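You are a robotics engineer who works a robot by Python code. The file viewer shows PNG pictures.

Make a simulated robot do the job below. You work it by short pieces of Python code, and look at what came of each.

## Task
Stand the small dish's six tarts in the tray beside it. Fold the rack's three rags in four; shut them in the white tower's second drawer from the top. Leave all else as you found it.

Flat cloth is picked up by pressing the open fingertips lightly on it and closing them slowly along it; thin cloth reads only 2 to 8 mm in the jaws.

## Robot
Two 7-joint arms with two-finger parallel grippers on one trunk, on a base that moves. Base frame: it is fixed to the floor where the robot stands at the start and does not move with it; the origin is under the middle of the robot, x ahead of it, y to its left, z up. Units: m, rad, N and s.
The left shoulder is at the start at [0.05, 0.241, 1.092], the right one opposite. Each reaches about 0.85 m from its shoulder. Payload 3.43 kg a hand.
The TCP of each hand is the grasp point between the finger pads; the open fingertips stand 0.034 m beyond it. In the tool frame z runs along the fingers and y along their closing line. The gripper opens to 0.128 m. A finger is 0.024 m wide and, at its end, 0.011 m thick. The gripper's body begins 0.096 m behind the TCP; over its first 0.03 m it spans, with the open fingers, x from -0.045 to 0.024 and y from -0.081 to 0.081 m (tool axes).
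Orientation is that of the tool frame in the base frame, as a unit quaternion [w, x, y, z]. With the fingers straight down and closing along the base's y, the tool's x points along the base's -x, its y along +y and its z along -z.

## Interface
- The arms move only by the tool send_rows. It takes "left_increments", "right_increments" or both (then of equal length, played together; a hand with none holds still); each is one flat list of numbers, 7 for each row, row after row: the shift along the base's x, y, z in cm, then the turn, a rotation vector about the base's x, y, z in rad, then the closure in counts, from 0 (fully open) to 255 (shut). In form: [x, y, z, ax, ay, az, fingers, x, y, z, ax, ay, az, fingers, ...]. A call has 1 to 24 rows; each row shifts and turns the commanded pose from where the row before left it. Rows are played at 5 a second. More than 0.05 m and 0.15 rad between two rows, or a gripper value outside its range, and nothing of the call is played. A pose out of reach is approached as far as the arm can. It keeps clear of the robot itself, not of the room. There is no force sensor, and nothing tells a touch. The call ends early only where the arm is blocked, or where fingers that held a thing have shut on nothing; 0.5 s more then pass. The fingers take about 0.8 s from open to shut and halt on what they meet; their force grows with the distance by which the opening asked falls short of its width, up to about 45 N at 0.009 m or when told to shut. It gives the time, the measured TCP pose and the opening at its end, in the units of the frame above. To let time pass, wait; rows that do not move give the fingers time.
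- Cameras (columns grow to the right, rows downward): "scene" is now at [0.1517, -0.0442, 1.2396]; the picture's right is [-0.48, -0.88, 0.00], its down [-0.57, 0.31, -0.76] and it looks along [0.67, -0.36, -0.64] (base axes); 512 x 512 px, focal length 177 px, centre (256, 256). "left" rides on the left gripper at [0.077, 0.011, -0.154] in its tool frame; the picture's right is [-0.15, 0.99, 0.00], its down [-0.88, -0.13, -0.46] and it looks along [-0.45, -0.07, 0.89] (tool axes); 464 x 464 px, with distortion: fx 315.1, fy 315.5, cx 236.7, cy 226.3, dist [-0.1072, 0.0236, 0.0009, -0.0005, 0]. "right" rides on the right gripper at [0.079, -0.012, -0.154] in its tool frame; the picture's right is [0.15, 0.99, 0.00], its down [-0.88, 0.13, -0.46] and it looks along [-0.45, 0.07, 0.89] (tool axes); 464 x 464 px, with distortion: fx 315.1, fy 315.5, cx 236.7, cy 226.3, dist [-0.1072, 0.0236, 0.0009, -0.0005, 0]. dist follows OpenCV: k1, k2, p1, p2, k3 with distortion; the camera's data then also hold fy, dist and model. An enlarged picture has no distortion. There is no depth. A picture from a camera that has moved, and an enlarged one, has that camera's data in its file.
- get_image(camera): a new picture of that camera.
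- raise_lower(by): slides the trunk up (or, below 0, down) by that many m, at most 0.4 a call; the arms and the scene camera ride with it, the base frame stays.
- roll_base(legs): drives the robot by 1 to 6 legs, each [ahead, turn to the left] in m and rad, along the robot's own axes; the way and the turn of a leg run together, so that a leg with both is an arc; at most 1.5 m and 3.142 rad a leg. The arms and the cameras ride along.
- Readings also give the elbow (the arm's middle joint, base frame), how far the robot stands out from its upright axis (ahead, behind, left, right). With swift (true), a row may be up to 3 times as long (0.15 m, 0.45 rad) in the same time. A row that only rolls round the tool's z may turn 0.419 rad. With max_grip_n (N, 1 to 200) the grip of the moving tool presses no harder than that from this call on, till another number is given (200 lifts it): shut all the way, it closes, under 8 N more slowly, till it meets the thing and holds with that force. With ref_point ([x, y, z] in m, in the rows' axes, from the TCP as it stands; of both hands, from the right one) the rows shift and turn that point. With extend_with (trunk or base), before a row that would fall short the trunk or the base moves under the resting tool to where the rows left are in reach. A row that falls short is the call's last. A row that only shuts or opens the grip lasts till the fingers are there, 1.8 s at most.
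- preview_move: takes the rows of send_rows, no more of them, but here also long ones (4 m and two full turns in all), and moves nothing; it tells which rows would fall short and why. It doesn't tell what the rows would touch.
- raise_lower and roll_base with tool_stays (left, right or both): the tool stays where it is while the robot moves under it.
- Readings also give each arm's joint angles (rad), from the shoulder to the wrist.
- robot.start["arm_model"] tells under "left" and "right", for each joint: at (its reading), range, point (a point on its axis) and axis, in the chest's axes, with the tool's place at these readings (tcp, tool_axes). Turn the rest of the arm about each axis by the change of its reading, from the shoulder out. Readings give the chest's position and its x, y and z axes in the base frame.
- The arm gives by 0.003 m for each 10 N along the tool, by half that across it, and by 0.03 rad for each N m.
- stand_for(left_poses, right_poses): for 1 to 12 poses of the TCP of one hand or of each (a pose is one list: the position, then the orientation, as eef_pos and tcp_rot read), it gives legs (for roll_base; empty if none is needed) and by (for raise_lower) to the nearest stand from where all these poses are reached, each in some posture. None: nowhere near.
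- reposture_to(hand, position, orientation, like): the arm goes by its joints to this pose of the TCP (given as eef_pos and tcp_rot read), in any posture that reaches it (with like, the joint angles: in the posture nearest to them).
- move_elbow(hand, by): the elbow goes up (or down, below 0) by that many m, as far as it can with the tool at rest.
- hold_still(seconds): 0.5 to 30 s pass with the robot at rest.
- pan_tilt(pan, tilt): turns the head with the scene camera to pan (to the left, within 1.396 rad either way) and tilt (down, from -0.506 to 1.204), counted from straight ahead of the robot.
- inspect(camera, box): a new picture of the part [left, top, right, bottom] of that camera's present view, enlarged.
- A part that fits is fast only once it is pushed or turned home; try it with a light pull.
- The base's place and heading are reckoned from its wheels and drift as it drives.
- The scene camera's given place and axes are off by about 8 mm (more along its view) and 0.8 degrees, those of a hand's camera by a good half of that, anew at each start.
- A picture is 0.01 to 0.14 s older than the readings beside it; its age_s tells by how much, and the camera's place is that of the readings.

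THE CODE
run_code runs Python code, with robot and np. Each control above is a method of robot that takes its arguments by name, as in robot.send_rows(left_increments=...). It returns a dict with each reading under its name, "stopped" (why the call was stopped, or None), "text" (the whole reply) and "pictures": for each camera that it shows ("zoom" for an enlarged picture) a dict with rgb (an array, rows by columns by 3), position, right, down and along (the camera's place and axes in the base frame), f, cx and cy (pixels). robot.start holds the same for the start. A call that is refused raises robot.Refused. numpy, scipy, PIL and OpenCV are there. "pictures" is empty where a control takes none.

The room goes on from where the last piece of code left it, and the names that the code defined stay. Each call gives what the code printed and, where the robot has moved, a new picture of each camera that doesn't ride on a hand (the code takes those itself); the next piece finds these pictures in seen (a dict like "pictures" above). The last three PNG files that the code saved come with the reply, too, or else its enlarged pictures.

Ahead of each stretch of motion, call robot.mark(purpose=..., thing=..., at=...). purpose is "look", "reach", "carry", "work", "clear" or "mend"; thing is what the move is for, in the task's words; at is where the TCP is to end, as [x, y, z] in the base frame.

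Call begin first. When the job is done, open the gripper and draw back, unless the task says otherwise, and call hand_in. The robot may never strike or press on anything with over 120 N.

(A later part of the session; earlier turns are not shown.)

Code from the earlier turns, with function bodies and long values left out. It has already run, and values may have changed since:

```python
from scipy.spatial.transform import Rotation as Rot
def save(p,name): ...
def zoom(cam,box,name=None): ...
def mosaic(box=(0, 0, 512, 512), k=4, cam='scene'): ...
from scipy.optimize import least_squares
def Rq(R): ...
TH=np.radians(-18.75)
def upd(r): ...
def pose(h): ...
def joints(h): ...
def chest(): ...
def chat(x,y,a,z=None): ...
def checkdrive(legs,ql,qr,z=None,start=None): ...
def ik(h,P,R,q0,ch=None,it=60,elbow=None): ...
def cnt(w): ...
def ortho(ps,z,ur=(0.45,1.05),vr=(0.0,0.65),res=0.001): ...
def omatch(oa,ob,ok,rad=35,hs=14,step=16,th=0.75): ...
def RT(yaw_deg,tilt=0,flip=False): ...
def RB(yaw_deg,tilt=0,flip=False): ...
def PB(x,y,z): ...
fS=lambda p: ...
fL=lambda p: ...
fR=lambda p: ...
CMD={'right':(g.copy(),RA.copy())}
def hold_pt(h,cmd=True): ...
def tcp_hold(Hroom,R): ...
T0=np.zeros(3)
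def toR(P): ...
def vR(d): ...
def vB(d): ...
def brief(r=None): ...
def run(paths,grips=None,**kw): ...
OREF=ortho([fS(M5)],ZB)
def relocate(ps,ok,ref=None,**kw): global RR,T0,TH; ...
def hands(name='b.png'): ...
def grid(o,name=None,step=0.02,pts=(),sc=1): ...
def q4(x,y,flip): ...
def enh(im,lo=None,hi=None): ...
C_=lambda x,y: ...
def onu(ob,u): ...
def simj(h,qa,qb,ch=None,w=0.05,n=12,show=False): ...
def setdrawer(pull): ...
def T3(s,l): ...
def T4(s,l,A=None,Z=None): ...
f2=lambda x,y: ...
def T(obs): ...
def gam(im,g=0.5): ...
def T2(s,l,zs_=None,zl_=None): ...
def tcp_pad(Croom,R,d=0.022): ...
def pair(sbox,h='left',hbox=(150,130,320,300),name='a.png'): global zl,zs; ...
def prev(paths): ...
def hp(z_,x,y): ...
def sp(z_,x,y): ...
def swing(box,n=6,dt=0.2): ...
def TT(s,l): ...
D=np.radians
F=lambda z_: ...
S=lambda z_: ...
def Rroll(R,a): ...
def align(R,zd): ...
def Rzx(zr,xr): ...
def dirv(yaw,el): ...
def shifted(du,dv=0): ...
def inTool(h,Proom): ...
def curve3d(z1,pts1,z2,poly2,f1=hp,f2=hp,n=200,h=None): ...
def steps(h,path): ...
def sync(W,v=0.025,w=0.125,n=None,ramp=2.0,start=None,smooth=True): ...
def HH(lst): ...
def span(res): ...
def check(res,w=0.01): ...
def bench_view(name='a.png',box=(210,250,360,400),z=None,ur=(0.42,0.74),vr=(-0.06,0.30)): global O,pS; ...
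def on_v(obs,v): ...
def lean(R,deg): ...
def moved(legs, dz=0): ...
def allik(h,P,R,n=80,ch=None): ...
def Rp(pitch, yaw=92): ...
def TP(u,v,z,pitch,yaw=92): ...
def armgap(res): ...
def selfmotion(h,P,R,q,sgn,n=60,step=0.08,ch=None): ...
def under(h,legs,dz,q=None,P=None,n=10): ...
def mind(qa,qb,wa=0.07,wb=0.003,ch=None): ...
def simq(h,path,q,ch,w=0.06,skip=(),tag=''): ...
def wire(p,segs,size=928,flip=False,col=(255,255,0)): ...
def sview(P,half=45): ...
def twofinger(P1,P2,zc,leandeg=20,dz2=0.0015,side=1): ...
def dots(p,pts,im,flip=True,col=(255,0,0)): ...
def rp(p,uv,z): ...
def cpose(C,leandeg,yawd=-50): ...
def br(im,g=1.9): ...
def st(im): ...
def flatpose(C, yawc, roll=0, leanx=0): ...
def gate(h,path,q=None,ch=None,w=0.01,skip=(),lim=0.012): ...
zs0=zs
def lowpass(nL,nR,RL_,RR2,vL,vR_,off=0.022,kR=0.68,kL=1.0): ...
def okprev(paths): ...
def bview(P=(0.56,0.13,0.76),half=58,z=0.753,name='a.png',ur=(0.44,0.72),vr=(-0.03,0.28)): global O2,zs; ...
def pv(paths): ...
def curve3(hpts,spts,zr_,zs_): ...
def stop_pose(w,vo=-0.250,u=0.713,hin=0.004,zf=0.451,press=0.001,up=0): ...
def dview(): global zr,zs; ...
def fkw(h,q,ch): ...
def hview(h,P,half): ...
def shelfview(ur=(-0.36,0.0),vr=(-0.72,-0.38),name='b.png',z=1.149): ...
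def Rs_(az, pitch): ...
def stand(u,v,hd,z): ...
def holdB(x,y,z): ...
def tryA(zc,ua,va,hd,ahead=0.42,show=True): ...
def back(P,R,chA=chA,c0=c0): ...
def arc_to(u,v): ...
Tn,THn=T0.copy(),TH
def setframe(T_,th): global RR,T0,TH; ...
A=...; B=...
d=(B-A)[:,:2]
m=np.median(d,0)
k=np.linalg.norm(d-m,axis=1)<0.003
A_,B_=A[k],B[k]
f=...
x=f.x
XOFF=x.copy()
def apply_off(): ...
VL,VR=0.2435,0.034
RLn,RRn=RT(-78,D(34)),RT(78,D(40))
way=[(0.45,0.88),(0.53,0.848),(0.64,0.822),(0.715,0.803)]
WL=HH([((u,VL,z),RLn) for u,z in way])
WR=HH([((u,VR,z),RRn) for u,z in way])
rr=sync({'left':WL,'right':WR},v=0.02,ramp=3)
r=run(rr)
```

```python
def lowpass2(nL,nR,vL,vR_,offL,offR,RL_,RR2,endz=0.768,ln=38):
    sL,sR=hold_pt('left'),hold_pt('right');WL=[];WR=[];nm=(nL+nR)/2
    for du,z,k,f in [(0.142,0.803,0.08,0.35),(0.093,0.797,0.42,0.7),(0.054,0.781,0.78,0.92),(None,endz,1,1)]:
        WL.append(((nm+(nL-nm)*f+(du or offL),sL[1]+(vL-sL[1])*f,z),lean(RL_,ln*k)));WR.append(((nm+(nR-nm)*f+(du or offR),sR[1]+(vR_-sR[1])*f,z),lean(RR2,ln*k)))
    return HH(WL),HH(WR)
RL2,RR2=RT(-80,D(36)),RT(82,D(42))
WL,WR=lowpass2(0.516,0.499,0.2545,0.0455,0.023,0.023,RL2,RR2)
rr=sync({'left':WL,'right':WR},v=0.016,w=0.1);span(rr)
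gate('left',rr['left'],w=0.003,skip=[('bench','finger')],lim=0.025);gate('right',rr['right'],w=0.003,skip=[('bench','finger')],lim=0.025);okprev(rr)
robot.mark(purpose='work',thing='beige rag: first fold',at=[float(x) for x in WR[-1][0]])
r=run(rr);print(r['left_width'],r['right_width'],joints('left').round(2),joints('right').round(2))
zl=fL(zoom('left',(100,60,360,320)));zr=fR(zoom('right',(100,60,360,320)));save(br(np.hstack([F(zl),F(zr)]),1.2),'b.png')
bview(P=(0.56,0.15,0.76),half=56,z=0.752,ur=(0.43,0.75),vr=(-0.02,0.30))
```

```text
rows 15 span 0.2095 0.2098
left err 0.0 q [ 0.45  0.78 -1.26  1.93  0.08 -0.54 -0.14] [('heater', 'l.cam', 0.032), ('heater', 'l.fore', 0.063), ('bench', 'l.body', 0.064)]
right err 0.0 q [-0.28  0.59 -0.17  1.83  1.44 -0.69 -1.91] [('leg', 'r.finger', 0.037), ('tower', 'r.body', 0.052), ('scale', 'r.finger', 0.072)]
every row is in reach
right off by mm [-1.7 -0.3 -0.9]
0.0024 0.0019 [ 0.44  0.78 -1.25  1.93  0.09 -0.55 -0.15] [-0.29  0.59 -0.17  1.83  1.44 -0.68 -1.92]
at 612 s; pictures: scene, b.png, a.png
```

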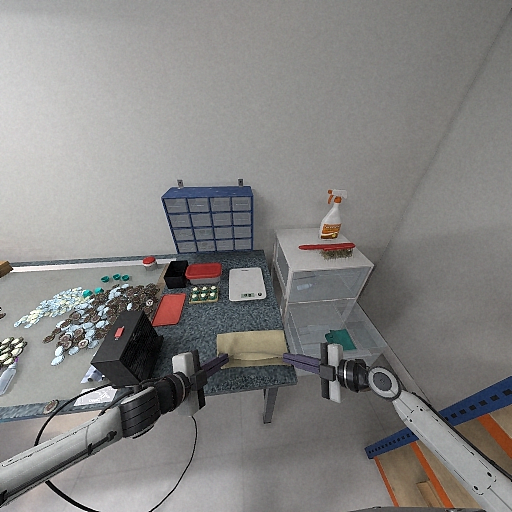

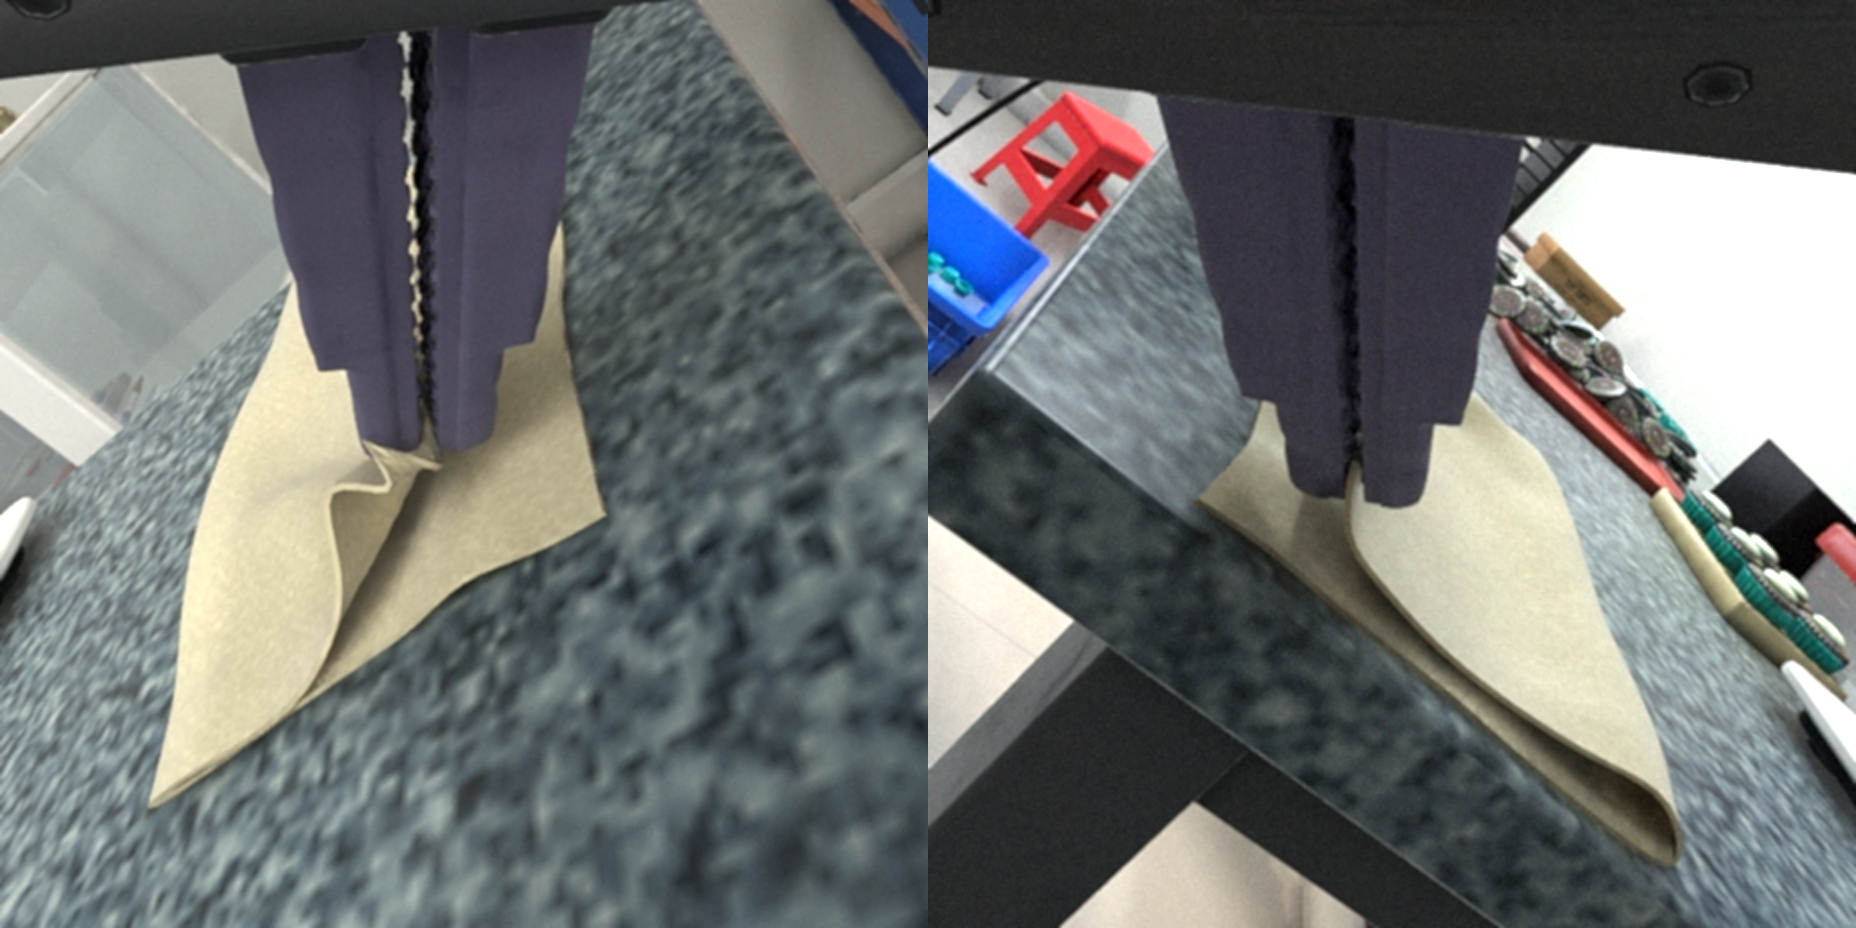

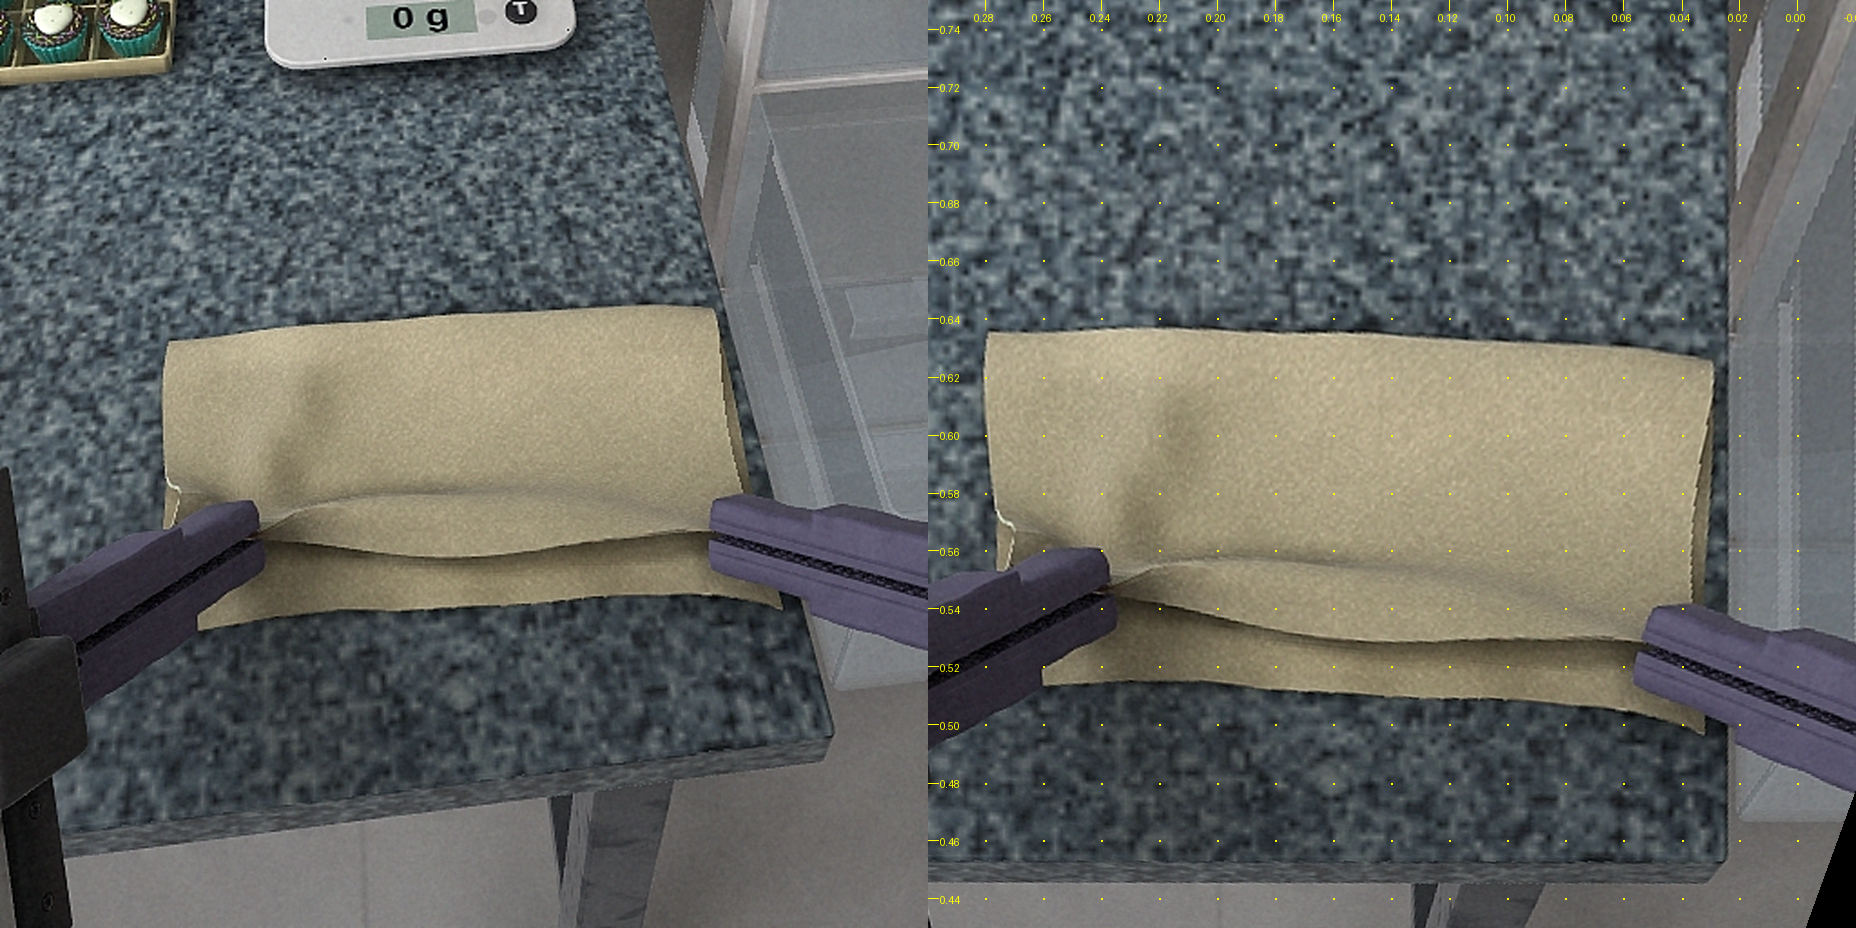

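```python
def lowz(H,R,w=0.002):
    p=tcp_hold(H,R);c=np.array([[sx*0.012,sy*(w/2+0.011),0.034] for sx in(-1,1) for sy in(-1,1)])@R.T+p
    i=c[:,2].argmin();return toR(c[i])
RLe,RRe=lean(RL2,44),lean(RR2,44)
HL=np.array([0.539,0.2545,0.765]);HR=np.array([0.522,0.0455,0.765])
HL[2]+=0.7488-lowz(HL,RLe)[2];HR[2]+=0.7488-lowz(HR,RRe)[2];print(HL,lowz(HL,RLe),HR,lowz(HR,RRe))
r1=sync({'left':HH([(HL,RLe)]),'right':HH([(HR,RRe)])},n=3)
r=run(r1);print([(vR(pose(h)[0]-CMD[h][0])*1000).round(1) for h in('left','right')])
dv=np.array([-0.003,-0.016,0])
r2=sync({'left':HH([(HL+dv,RLe)]),'right':HH([(HR+dv,RRe)])},v=0.006)
gate('left',r2['left'],w=0.003,skip=[('bench','finger')],lim=0.025);okprev(r2)
r=run(r2);print(r['left_width'],r['right_width'],[(vR(pose(h)[0]-CMD[h][0])*1000).round(1) for h in('left','right')])
zl=fL(zoom('left',(100,60,360,320)));zr=fR(zoom('right',(100,60,360,320)));save(br(np.hstack([F(zl),F(zr)]),1.2),'b.png')
bview(P=(0.56,0.15,0.76),half=56,z=0.752,ur=(0.43,0.75),vr=(-0.02,0.30))
```

```text
[0.539  0.2545 0.7602] [0.5333 0.2536 0.7488] [0.522  0.0455 0.76  ] [0.5163 0.0475 0.7488]
left off by mm [-0.1 -1.1  1.4]
right off by mm [-1.  -0.4  1.3]
[array([-0.1, -1.1,  1.4]), array([-1. , -0.4,  1.3])]
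left err 0.0 q [ 0.3   0.7  -1.18  1.89 -0.15 -0.52 -0.12] [('bench', 'l.body', 0.05), ('heater', 'l.cam', 0.061), ('bench', 'l.cam', 0.063)]
every row is in reach
left off by mm [-0.  -0.5  1.3]
right off by mm [-0.8 -0.   1.3]
0.0024 0.0019 [array([-0. , -0.5,  1.3]), array([-0.8, -0. ,  1.3])]
at 614 s; pictures: scene, b.png, a.png
```

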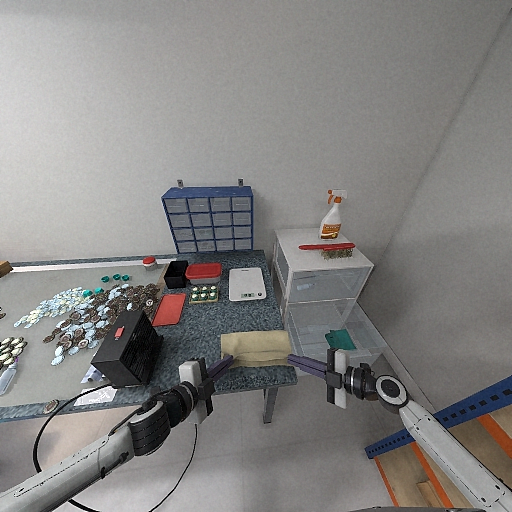

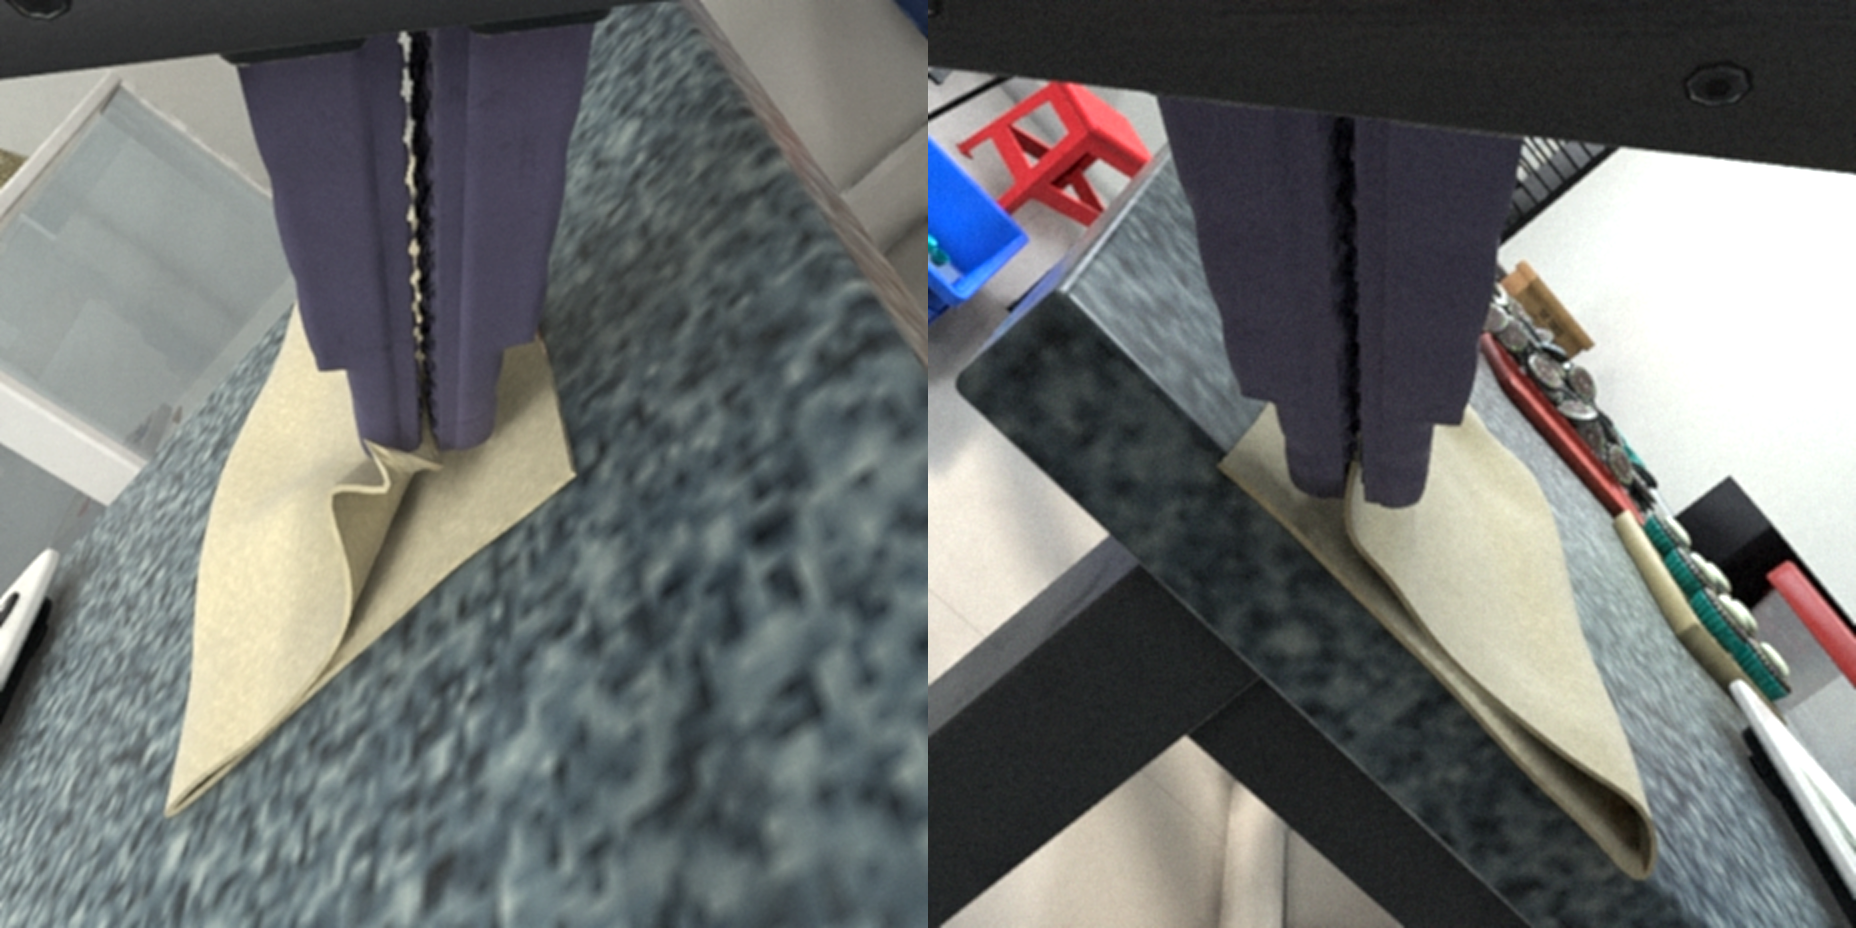

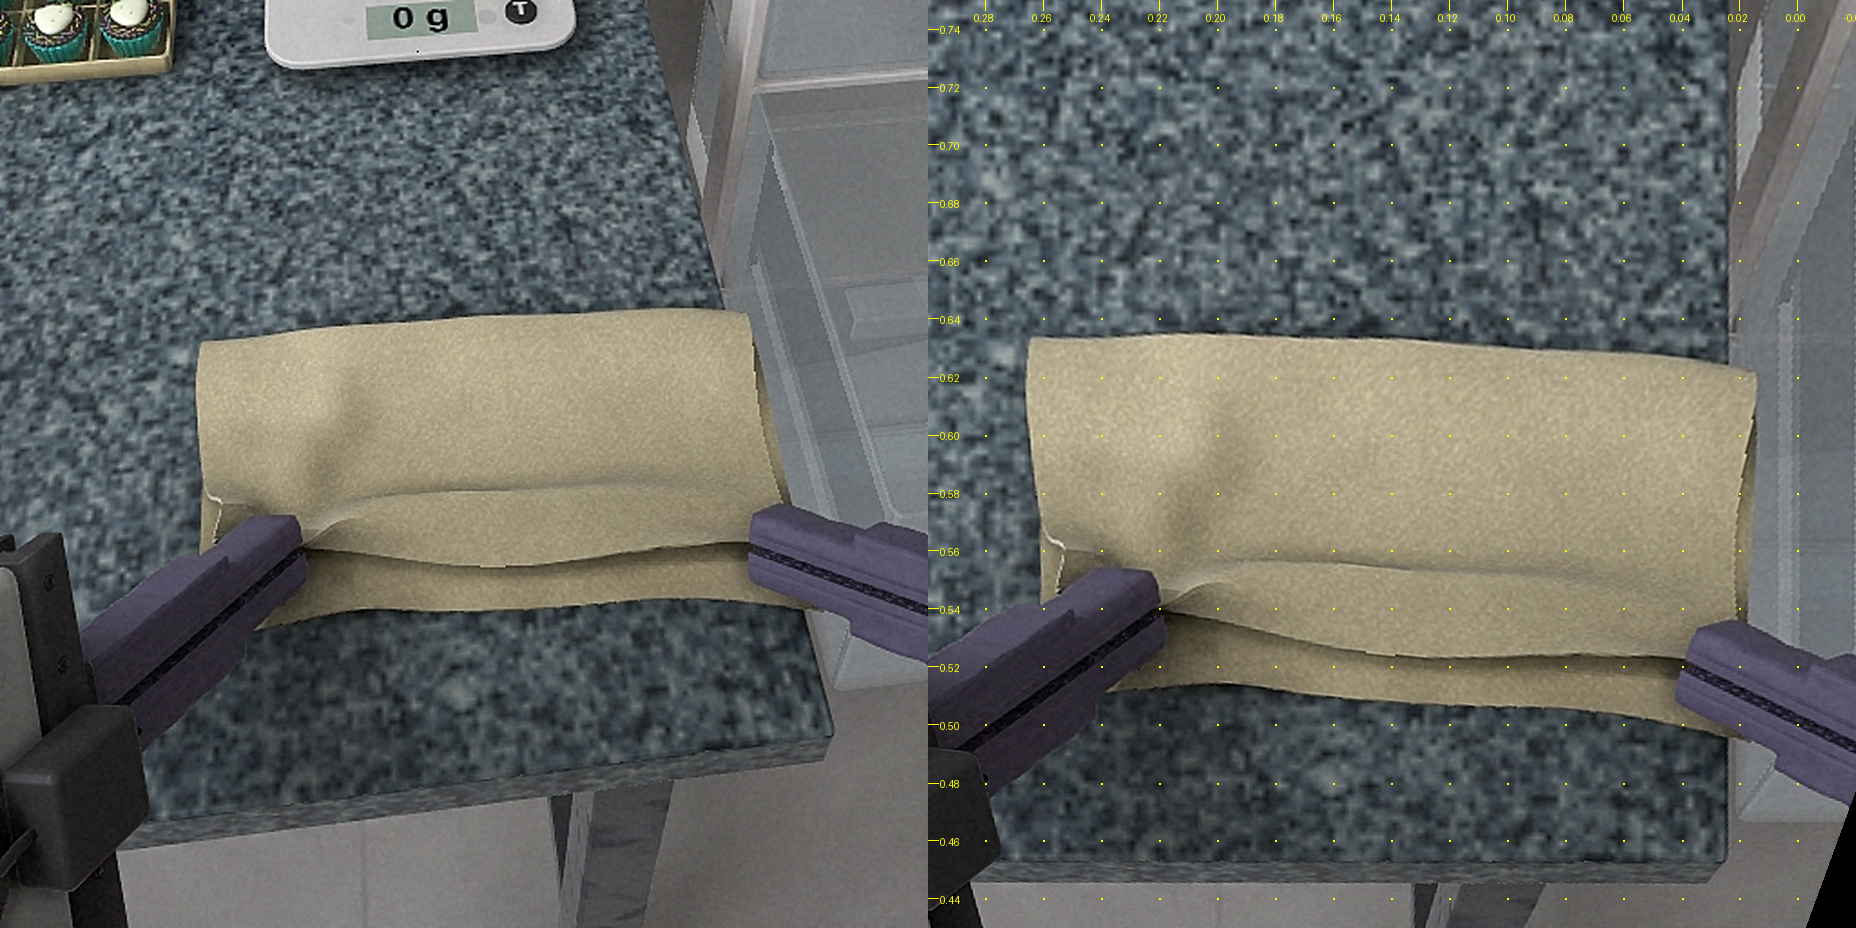

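```python
dv=np.array([-0.005,-0.029,0.0005])
r2=sync({'left':HH([(HL+dv,RLe)]),'right':HH([(HR+dv,RRe)])},v=0.006);okprev(r2)
r=run(r2);print(r['left_width'],r['right_width'],[(vR(pose(h)[0]-CMD[h][0])*1000).round(1) for h in('left','right')])
bview(P=(0.56,0.13,0.76),half=56,z=0.752,ur=(0.43,0.75),vr=(-0.04,0.28))
H1L,H1R=hold_pt('left'),hold_pt('right')
upL=HH([(H1L+[-0.002,0,0.007],RLe)])[0];upR=HH([(H1R+[-0.002,0,0.007],RRe)])[0]
WL=[(upL[0]-0.028*RLe[:,2]+vB([-0.006,0,0]),RLe),HH([((0.49,0.30,0.88),lean(RT(-66,D(40)),22))])[0],(PB(0.40,0.19,1.10),RB(-40,0.8)),(PB(0.42,0.21,1.27),RB(-25,0.9))]
mid=[HH([((0.555,-0.02,0.79),lean(RT(80,D(25)),36))])[0],HH([((0.615,0.03,0.796),lean(RT(66,D(6)),16))])[0],TP(0.60,0.13,0.798,-94,115)]
WR=[(upR[0]-0.028*RRe[:,2]+vB([-0.006,0,0]),RRe)]+mid+[TP(0.575,0.232,0.79,-92,90)]
rl=sync({'left':WL},start={'left':upL},v=0.045,w=0.14);rr=sync({'right':WR},start={'right':upR},v=0.045,w=0.14);print(len(rl['left']),len(rr['right']))
ql=simq('left',rl['left'],joints('left'),chest(),0.04,skip=[('bench','finger')]);qr=simq('right',rr['right'],joints('right'),chest(),0.04,skip=[('bench','finger'),('leg','finger')])
WR_b=[WR[0],HH([((0.52,0.03,0.81),lean(RT(60,D(20)),22))])[0],TP(0.56,0.13,0.81,-94,112),WR[-1]]
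rr_b=sync({'right':WR_b},start={'right':upR},v=0.045,w=0.14);print(len(rr_b['right']));qr_b=simq('right',rr_b['right'],joints('right'),chest(),0.04,skip=[('bench','finger'),('leg','finger')])
for q in(qr,qr_b):
    q2,c2,e,wv=under('right',[[0.075,0.342]],0,q=q,P=WR[-1]);print(q2.round(2),e,wv,toR(c2[0]).round(3))
```

```text
every row is in reach
right off by mm [-1.3  0.2 -0.3]
0.0024 0.0019 [array([-0.1, -0.3,  0.9]), array([-1.3,  0.2, -0.3])]
15 18
 left err 0.0122 q [ 1.22  0.74 -0.21  2.31  1.35 -1.99  0.66] elb [0.36 0.65 1.16] [('bench', 'l.body', 0.071), ('heater', 'l.cam', 0.073), ('bench', 'l.cam', 0.078), ('bench', 'l.wrist', 0.095)]
 right err 0.0 q [ 0.62 -0.38 -0.42  1.11 -0.07 -1.84  0.56] elb [0.33 0.08 1.  ] [('bench', 'r.body', 0.122), ('dfront', 'r.finger', 0.128), ('dleft', 'r.finger', 0.128), ('scale', 'r.finger', 0.136)]
17
 right err 0.0 q [ 0.62 -0.38 -0.42  1.11 -0.07 -1.84  0.56] elb [0.33 0.08 1.  ] [('bench', 'r.body', 0.123), ('bench', 'r.wrist', 0.14), ('dfront', 'r.finger', 0.144), ('dleft', 'r.finger', 0.144)]
[ 0.14 -0.38 -0.11  1.84 -0.43 -1.99  0.35] 0.0164702280212863 [('bench', 'r.finger', 0.034), ('leg', 'r.finger', 0.121)] [0.165 0.208 1.224]
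[ 0.14 -0.38 -0.11  1.84 -0.43 -1.99  0.35] 0.016470228021288266 [('bench', 'r.finger', 0.034), ('leg', 'r.finger', 0.121)] [0.165 0.208 1.224]
at 615 s; pictures: scene, a.png
```

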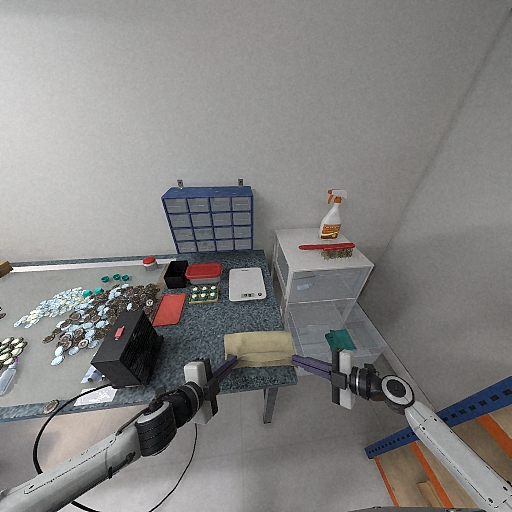

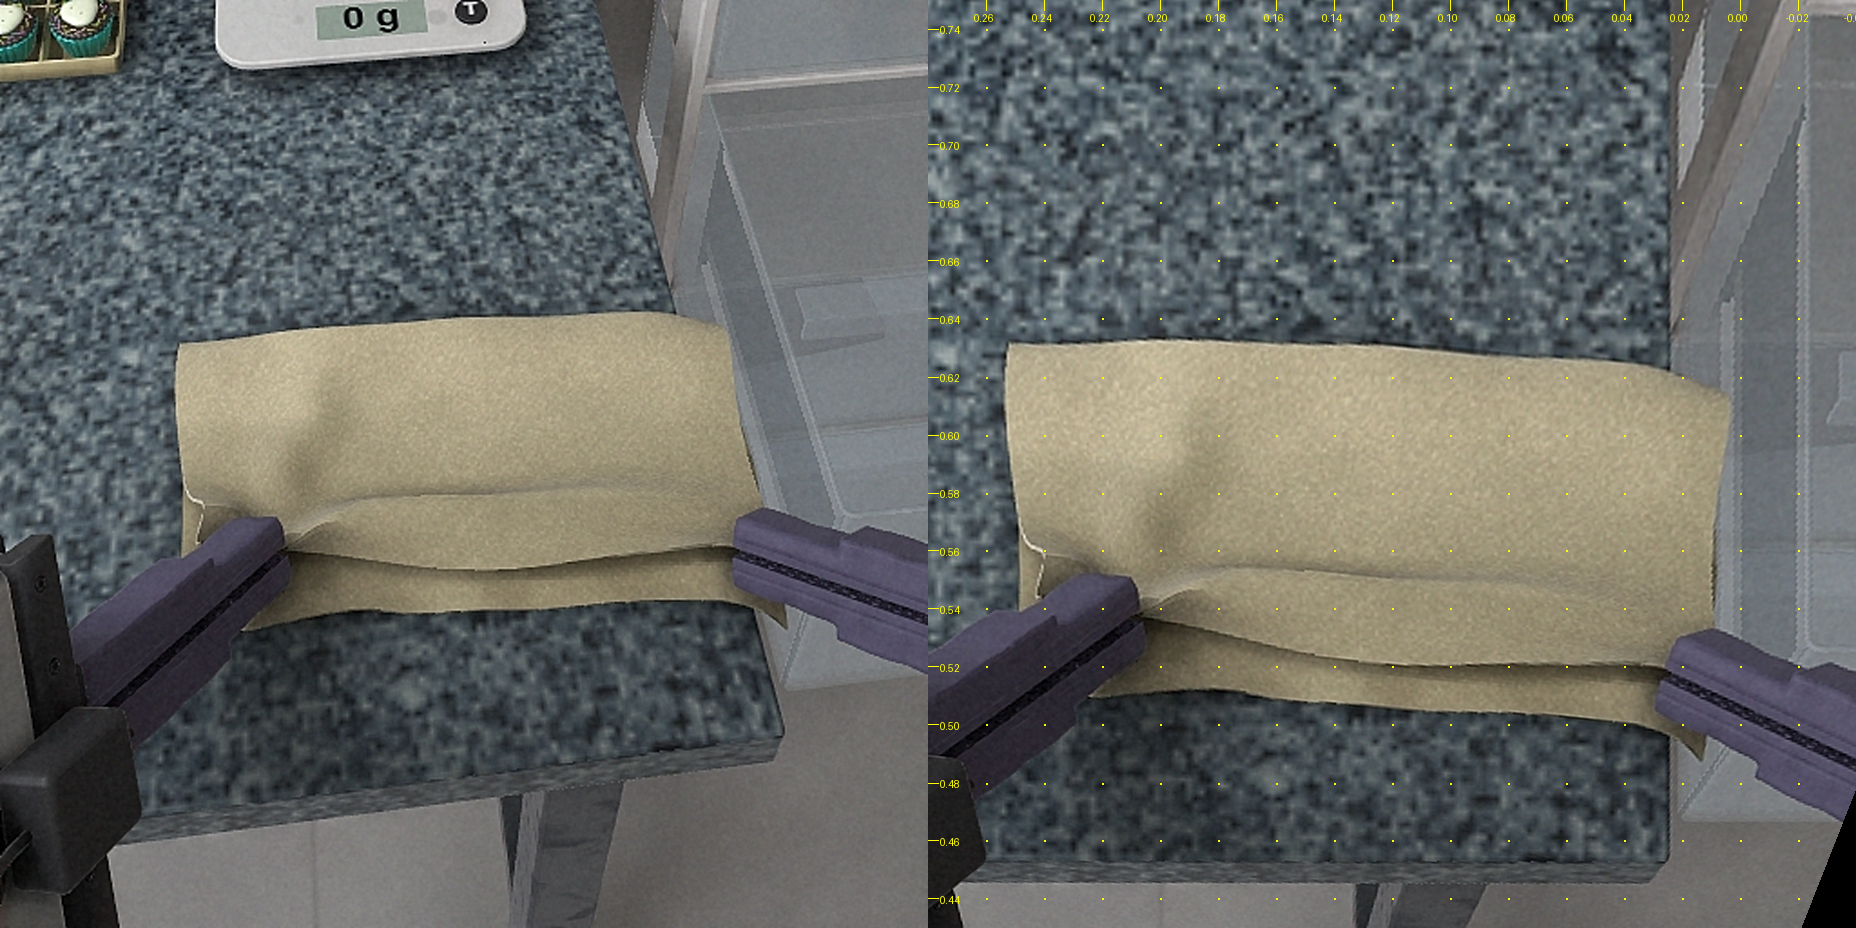

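```python
prev({'left':[upL]+rl['left']})
WRr=[WR[0],HH([((0.495,0.0,0.83),lean(RT(62,D(26)),28))])[0]]
rr=sync({'right':WRr},start={'right':upR},v=0.03,w=0.12);qr=simq('right',rr['right'],joints('right'),chest(),0.03,skip=[('bench','finger'),('leg','finger')])
legs=[[0.077,0.342]]
qL0=np.array([1.9,1.26,-1.09,2.32,1.63,-1.37,0.71])
s=checkdrive(legs,ql,qr);chB=chat(*s)
hov=TP(0.572,0.232,0.80,-92,90)
qT=ik('right',*hov,np.array([0.94,0.52,-1.25,1.92,1.05,-1.76,1.64]),chB);print(qT[0].round(2),qT[1],toR(qT[2][3]).round(2));qT=qT[0]
simj('right',qr,qT,ch=chB,show=True,w=0.04)
# the rest of the chain from that posture
Wf=[TP(0.57,0.22,0.749,-92,90),TP(0.57,0.20,0.79,-88,90),TP(0.57,0.17,0.82,-82,90),TP(0.57,0.13,0.83,-73,90),TP(0.57,0.09,0.817,-61,90)]
q=simq('right',sync({'right':Wf},start={'right':hov})['right'],qT,chB,0.003,skip=[('bench','finger')])
for k in np.linspace(0,1,8): q=ik('right',*Wf[-1],q,(chB[0]+[0,0,-0.22*k],chB[1]))[0]
chB2=(chB[0]+[0,0,-0.22],chB[1]);print(q.round(2))
Wg=[TP(0.57,0.045,0.77,-30,90),TP(0.57,-0.03,0.77,-26,90),TP(0.57,0.024,0.754,-24,90)]
q=simq('right',sync({'right':Wg},start={'right':Wf[-1]})['right'],q,chB2,0.06,skip=[('bench','finger'),('leg','finger')])
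```

```text
left hand would fall short: row 9, 10 (row 9: joint 4 at its end (1 is at the shoulder); short by 0.023 m and 0.052 rad; another posture of the arm reaches the last pose; with extend_with the robot looks for a place from which the rows are in reach)
 right err 0.0 q [-0.44  0.51  0.01  2.3   0.71 -0.99 -0.87] elb [ 0.05 -0.2   0.97] [('bench', 'r.body', 0.119), ('bench', 'r.wrist', 0.137), ('dfront', 'r.finger', 0.143), ('dleft', 'r.finger', 0.143)]
end [0.1693 0.2073] 20.755336029832613 [('bench', 'r.finger', 0.05), ('leg', 'r.finger', 0.077), ('leg', 'knee', 0.088), ('bench', 'r.body', 0.129), ('bench', 'hip', 0.13)]
[ 0.9   0.55 -1.28  1.87  1.01 -1.68  1.58] 3.734185383977222e-13 [ 0.56 -0.06  1.06]
0.0 [0.6   0.147 0.857] [ 0.265 -0.177  0.971]
0.09 [0.591 0.185 0.855] [ 0.294 -0.165  0.961]
0.18 [0.579 0.22  0.855] [ 0.323 -0.153  0.954]
0.27 [0.567 0.248 0.854] [ 0.353 -0.14   0.952]
0.36 [0.554 0.27  0.853] [ 0.383 -0.128  0.953]
0.45 [0.543 0.285 0.851] [ 0.412 -0.116  0.958]
0.55 [0.535 0.292 0.847] [ 0.44  -0.104  0.967]
0.64 [0.531 0.293 0.842] [ 0.468 -0.093  0.979]
0.73 [0.532 0.286 0.837] [ 0.493 -0.083  0.994]
0.82 [0.539 0.274 0.833] [ 0.517 -0.074  1.013]
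0.91 [0.553 0.256 0.832] [ 0.538 -0.066  1.034]
1.0 [0.572 0.233 0.834] [ 0.557 -0.059  1.058]
right joint path [('bench', 'r.finger', 0.046), ('leg', 'r.finger', 0.124), ('bench', 'r.body', 0.129), ('heaterfoot', 'r.finger', 0.13), ('bench', 'r.cam', 0.136)]
 right err 0.0 q [ 0.51  1.47 -1.11  2.17  1.46 -0.7   0.93] elb [ 0.44 -0.28  1.19] [('leg', 'r.finger', 0.092), ('post', 'r.fore', 0.111), ('post', 'r.upper', 0.111), ('shelf', 'r.fore', 0.117)]
[ 0.87  1.68 -0.71  2.34  1.99 -1.2   1.02]
 right err 0.0 q [ 1.27  1.91 -1.85  1.95  2.84 -1.01 -0.41] elb [ 0.33 -0.31  1.02] [('post', 'r.fore', 0.057), ('post', 'r.upper', 0.057), ('shelf', 'r.fore', 0.071), ('shelf', 'r.upper', 0.071)]
at 615 s; pictures: scene
```

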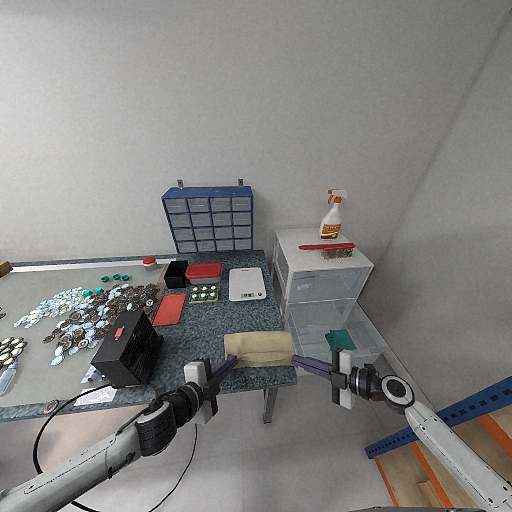

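```python
WL=[(upL[0]-0.028*RLe[:,2]+vB([-0.006,0,0]),RLe),HH([((0.525,0.28,0.88),lean(RT(-66,D(40)),20))])[0],(PB(0.47,0.17,1.10),RB(-45,0.8)),(PB(0.45,0.20,1.27),RB(-35,0.88))]
rl=sync({'left':WL},start={'left':upL},v=0.045,w=0.14,ramp=4)
rr=sync({'right':WRr},start={'right':upR},v=0.022,w=0.1,ramp=3)
PL=[upL,upL]+rl['left'];PRr=[upR,upR]+rr['right'];PRr+=[PRr[-1]]*(len(PL)-len(PRr));print(len(PL))
gate('left',PL,w=0.02,skip=[('bench','finger')],lim=0.03);gate('right',PRr,w=0.02,skip=[('bench','finger'),('leg','finger')],lim=0.03);okprev({'left':PL,'right':PRr})
robot.mark(purpose='clear',thing='beige rag',at=[float(x) for x in WRr[-1][0]])
r=run({'left':[upL],'right':[upR]},{'left':[255],'right':[255]})
r=run({'left':[upL],'right':[upR]},{'left':[cnt(0.018)],'right':[cnt(0.018)]})
r=run({'left':PL[2:],'right':PRr[2:]},{'left':[cnt(0.018)]*6+[cnt(0.044)],'right':[cnt(0.018)]*6+[cnt(0.044)]});brief(r)
bview(P=(0.56,0.13,0.76),half=56,z=0.752,ur=(0.43,0.75),vr=(-0.04,0.28))
checkdrive(legs,joints('left'),joints('right'))
```

```text
19
left err 0.0 q [ 1.46  1.07 -0.66  2.15  1.59 -1.49  0.46] [('heater', 'l.cam', 0.054), ('bench', 'l.body', 0.06), ('bench', 'l.cam', 0.071)]
right err 0.0 q [-0.44  0.51  0.01  2.3   0.71 -0.99 -0.88] [('bench', 'r.body', 0.108), ('bench', 'r.wrist', 0.128), ('dfront', 'r.finger', 0.141)]
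every row is in reach
left off by mm [-0.9 -1.3 -0.3]
right off by mm [-1.1 -0.5 -0.2]
right off by mm [-1.  -0.7  0.6]
right off by mm [-1.2  0.4  0. ]
stopped: None  t 621.0
left tcp [0.5397 0.4011 1.2703] hold [0.5546 0.3911 1.2435] z-axis [ 0.635 -0.428 -0.643] y-axis [0.559 0.829 0.001] w 0.0444 elbow [0.295 0.705 1.22 ] q [ 1.44  1.06 -0.64  2.15  1.58 -1.52  0.46]
right tcp [ 0.4767 -0.0058  0.8567] hold [0.4938 0.0004 0.83  ] z-axis [ 0.597  0.425 -0.68 ] y-axis [-0.787  0.475 -0.394] w 0.0439 elbow [ 0.053 -0.197  0.971] q [-0.44  0.5   0.02  2.3   0.71 -0.99 -0.89]
base uv [0.0941 0.1927] head 1.2 chest z 1.2251 out [0.5, 0.28, 0.58, 0.46]
end [0.1693 0.2073] 20.755336029832613 [('bench', 'r.finger', 0.05), ('leg', 'r.finger', 0.077), ('leg', 'knee', 0.088), ('bench', 'r.body', 0.129), ('bench', 'hip', 0.13)]
at 621 s; pictures: scene, a.png
```

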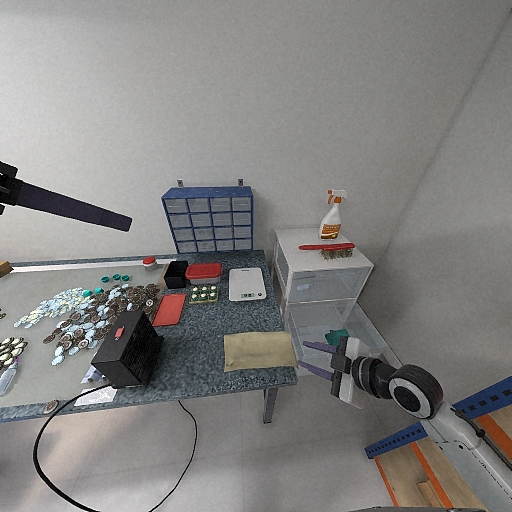

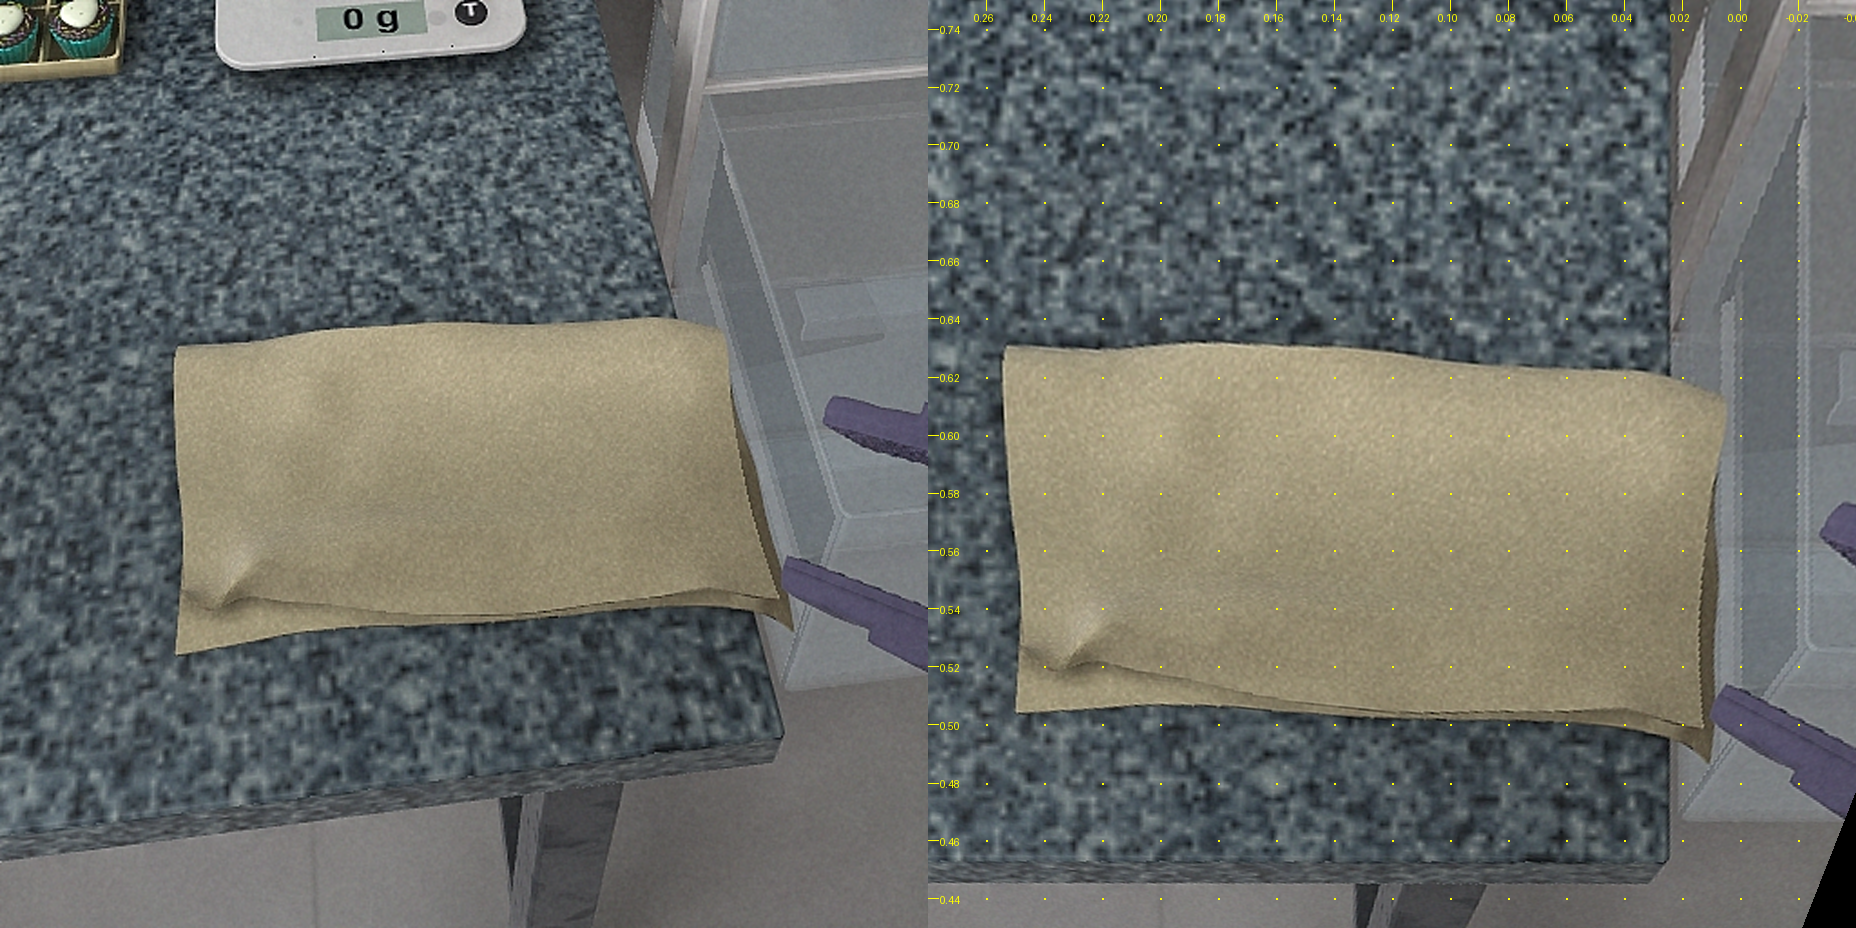

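```python
robot.mark(purpose='reach',thing='beige rag: left end of the strip',at=[float(x) for x in TP(0.568,0.236,0.75,-92,92)[0]])
r=upd(robot.roll_base(legs=legs));CMD.clear();print(r['stopped'])
M=fS(mosaic((192,224,448,480),4))
relocate(M,lambda u,v:0.645<u<0.78 and 0.05<v<0.40);apply_off();brief()
hov=TP(0.570,0.236,0.795,-92,92)
qT=ik('right',*hov,np.array([0.94,0.52,-1.25,1.92,1.05,-1.76,1.64]))[0];print(qT.round(2))
simj('right',joints('right'),qT,w=0.044);print(mind(joints('left'),qT,0.044,0.044))
r=upd(robot.reposture_to(hand='right',position=[float(x) for x in hov[0]],orientation=[float(x) for x in Rq(hov[1])],like=[float(x) for x in qT]));CMD.clear();brief(r)
zs=sview((0.56,0.13,0.76),56);zr=fR(zoom('right',(110,40,370,300)));O1=ortho([zr],0.7505,ur=(0.48,0.66),vr=(0.15,0.33),res=0.18/928)
save(br(np.hstack([S(zs),grid(O1)]),1.2),'a.png')
```

```text
None
relocate 182 mean shift mm [-0.2  3.2  0. ] turn deg 0.23 res mm 0.05
relocate 182 mean shift mm [ 0. -0.  0.] turn deg 0.0 res mm 0.04
left tcp [0.519  0.5528 1.2705] hold [0.5364 0.5484 1.2437] z-axis [ 0.743 -0.19  -0.642] y-axis [0.25  0.968 0.002] w 0.0444 elbow [0.187 0.757 1.22 ] q [ 1.44  1.06 -0.63  2.15  1.58 -1.51  0.46]
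right tcp [0.596  0.147  0.8575] hold [0.6101 0.1586 0.8309] z-axis [ 0.421  0.6   -0.68 ] y-axis [-0.9    0.185 -0.394] w 0.0439 elbow [ 0.26  -0.174  0.972] q [-0.44  0.5   0.02  2.3   0.71 -0.99 -0.89]
base uv [0.1651 0.213 ] head 20.9 chest z 1.2251 out [0.5, 0.28, 0.58, 0.46]
[ 0.9   0.54 -1.29  1.85  1.   -1.67  1.54]
right joint path [('bench', 'r.finger', 0.042), ('leg', 'r.finger', 0.123), ('heaterfoot', 'r.finger', 0.124), ('bench', 'r.body', 0.13), ('bench', 'r.cam', 0.137)]
(0.273, 'l.finger', 'r.wrist')
stopped: None  t 625.9
left tcp [0.5192 0.5532 1.2704] hold [0.5366 0.5487 1.2436] z-axis [ 0.743 -0.192 -0.641] y-axis [0.251 0.968 0.   ] w 0.0444 elbow [0.187 0.757 1.22 ] q [ 1.44  1.06 -0.63  2.15  1.58 -1.51  0.46]
right tcp [0.5696 0.2367 0.8288] hold [0.5605 0.2354 0.7979] z-axis [-0.004 -0.033 -0.999] y-axis [-0.035  0.999 -0.033] w 0.0439 elbow [ 0.551 -0.055  1.052] q [ 0.87  0.53 -1.26  1.85  0.99 -1.68  1.52]
base uv [0.1654 0.2131] head 20.9 chest z 1.225 out [0.5, 0.28, 0.58, 0.45]
at 626 s; pictures: scene, a.png
```

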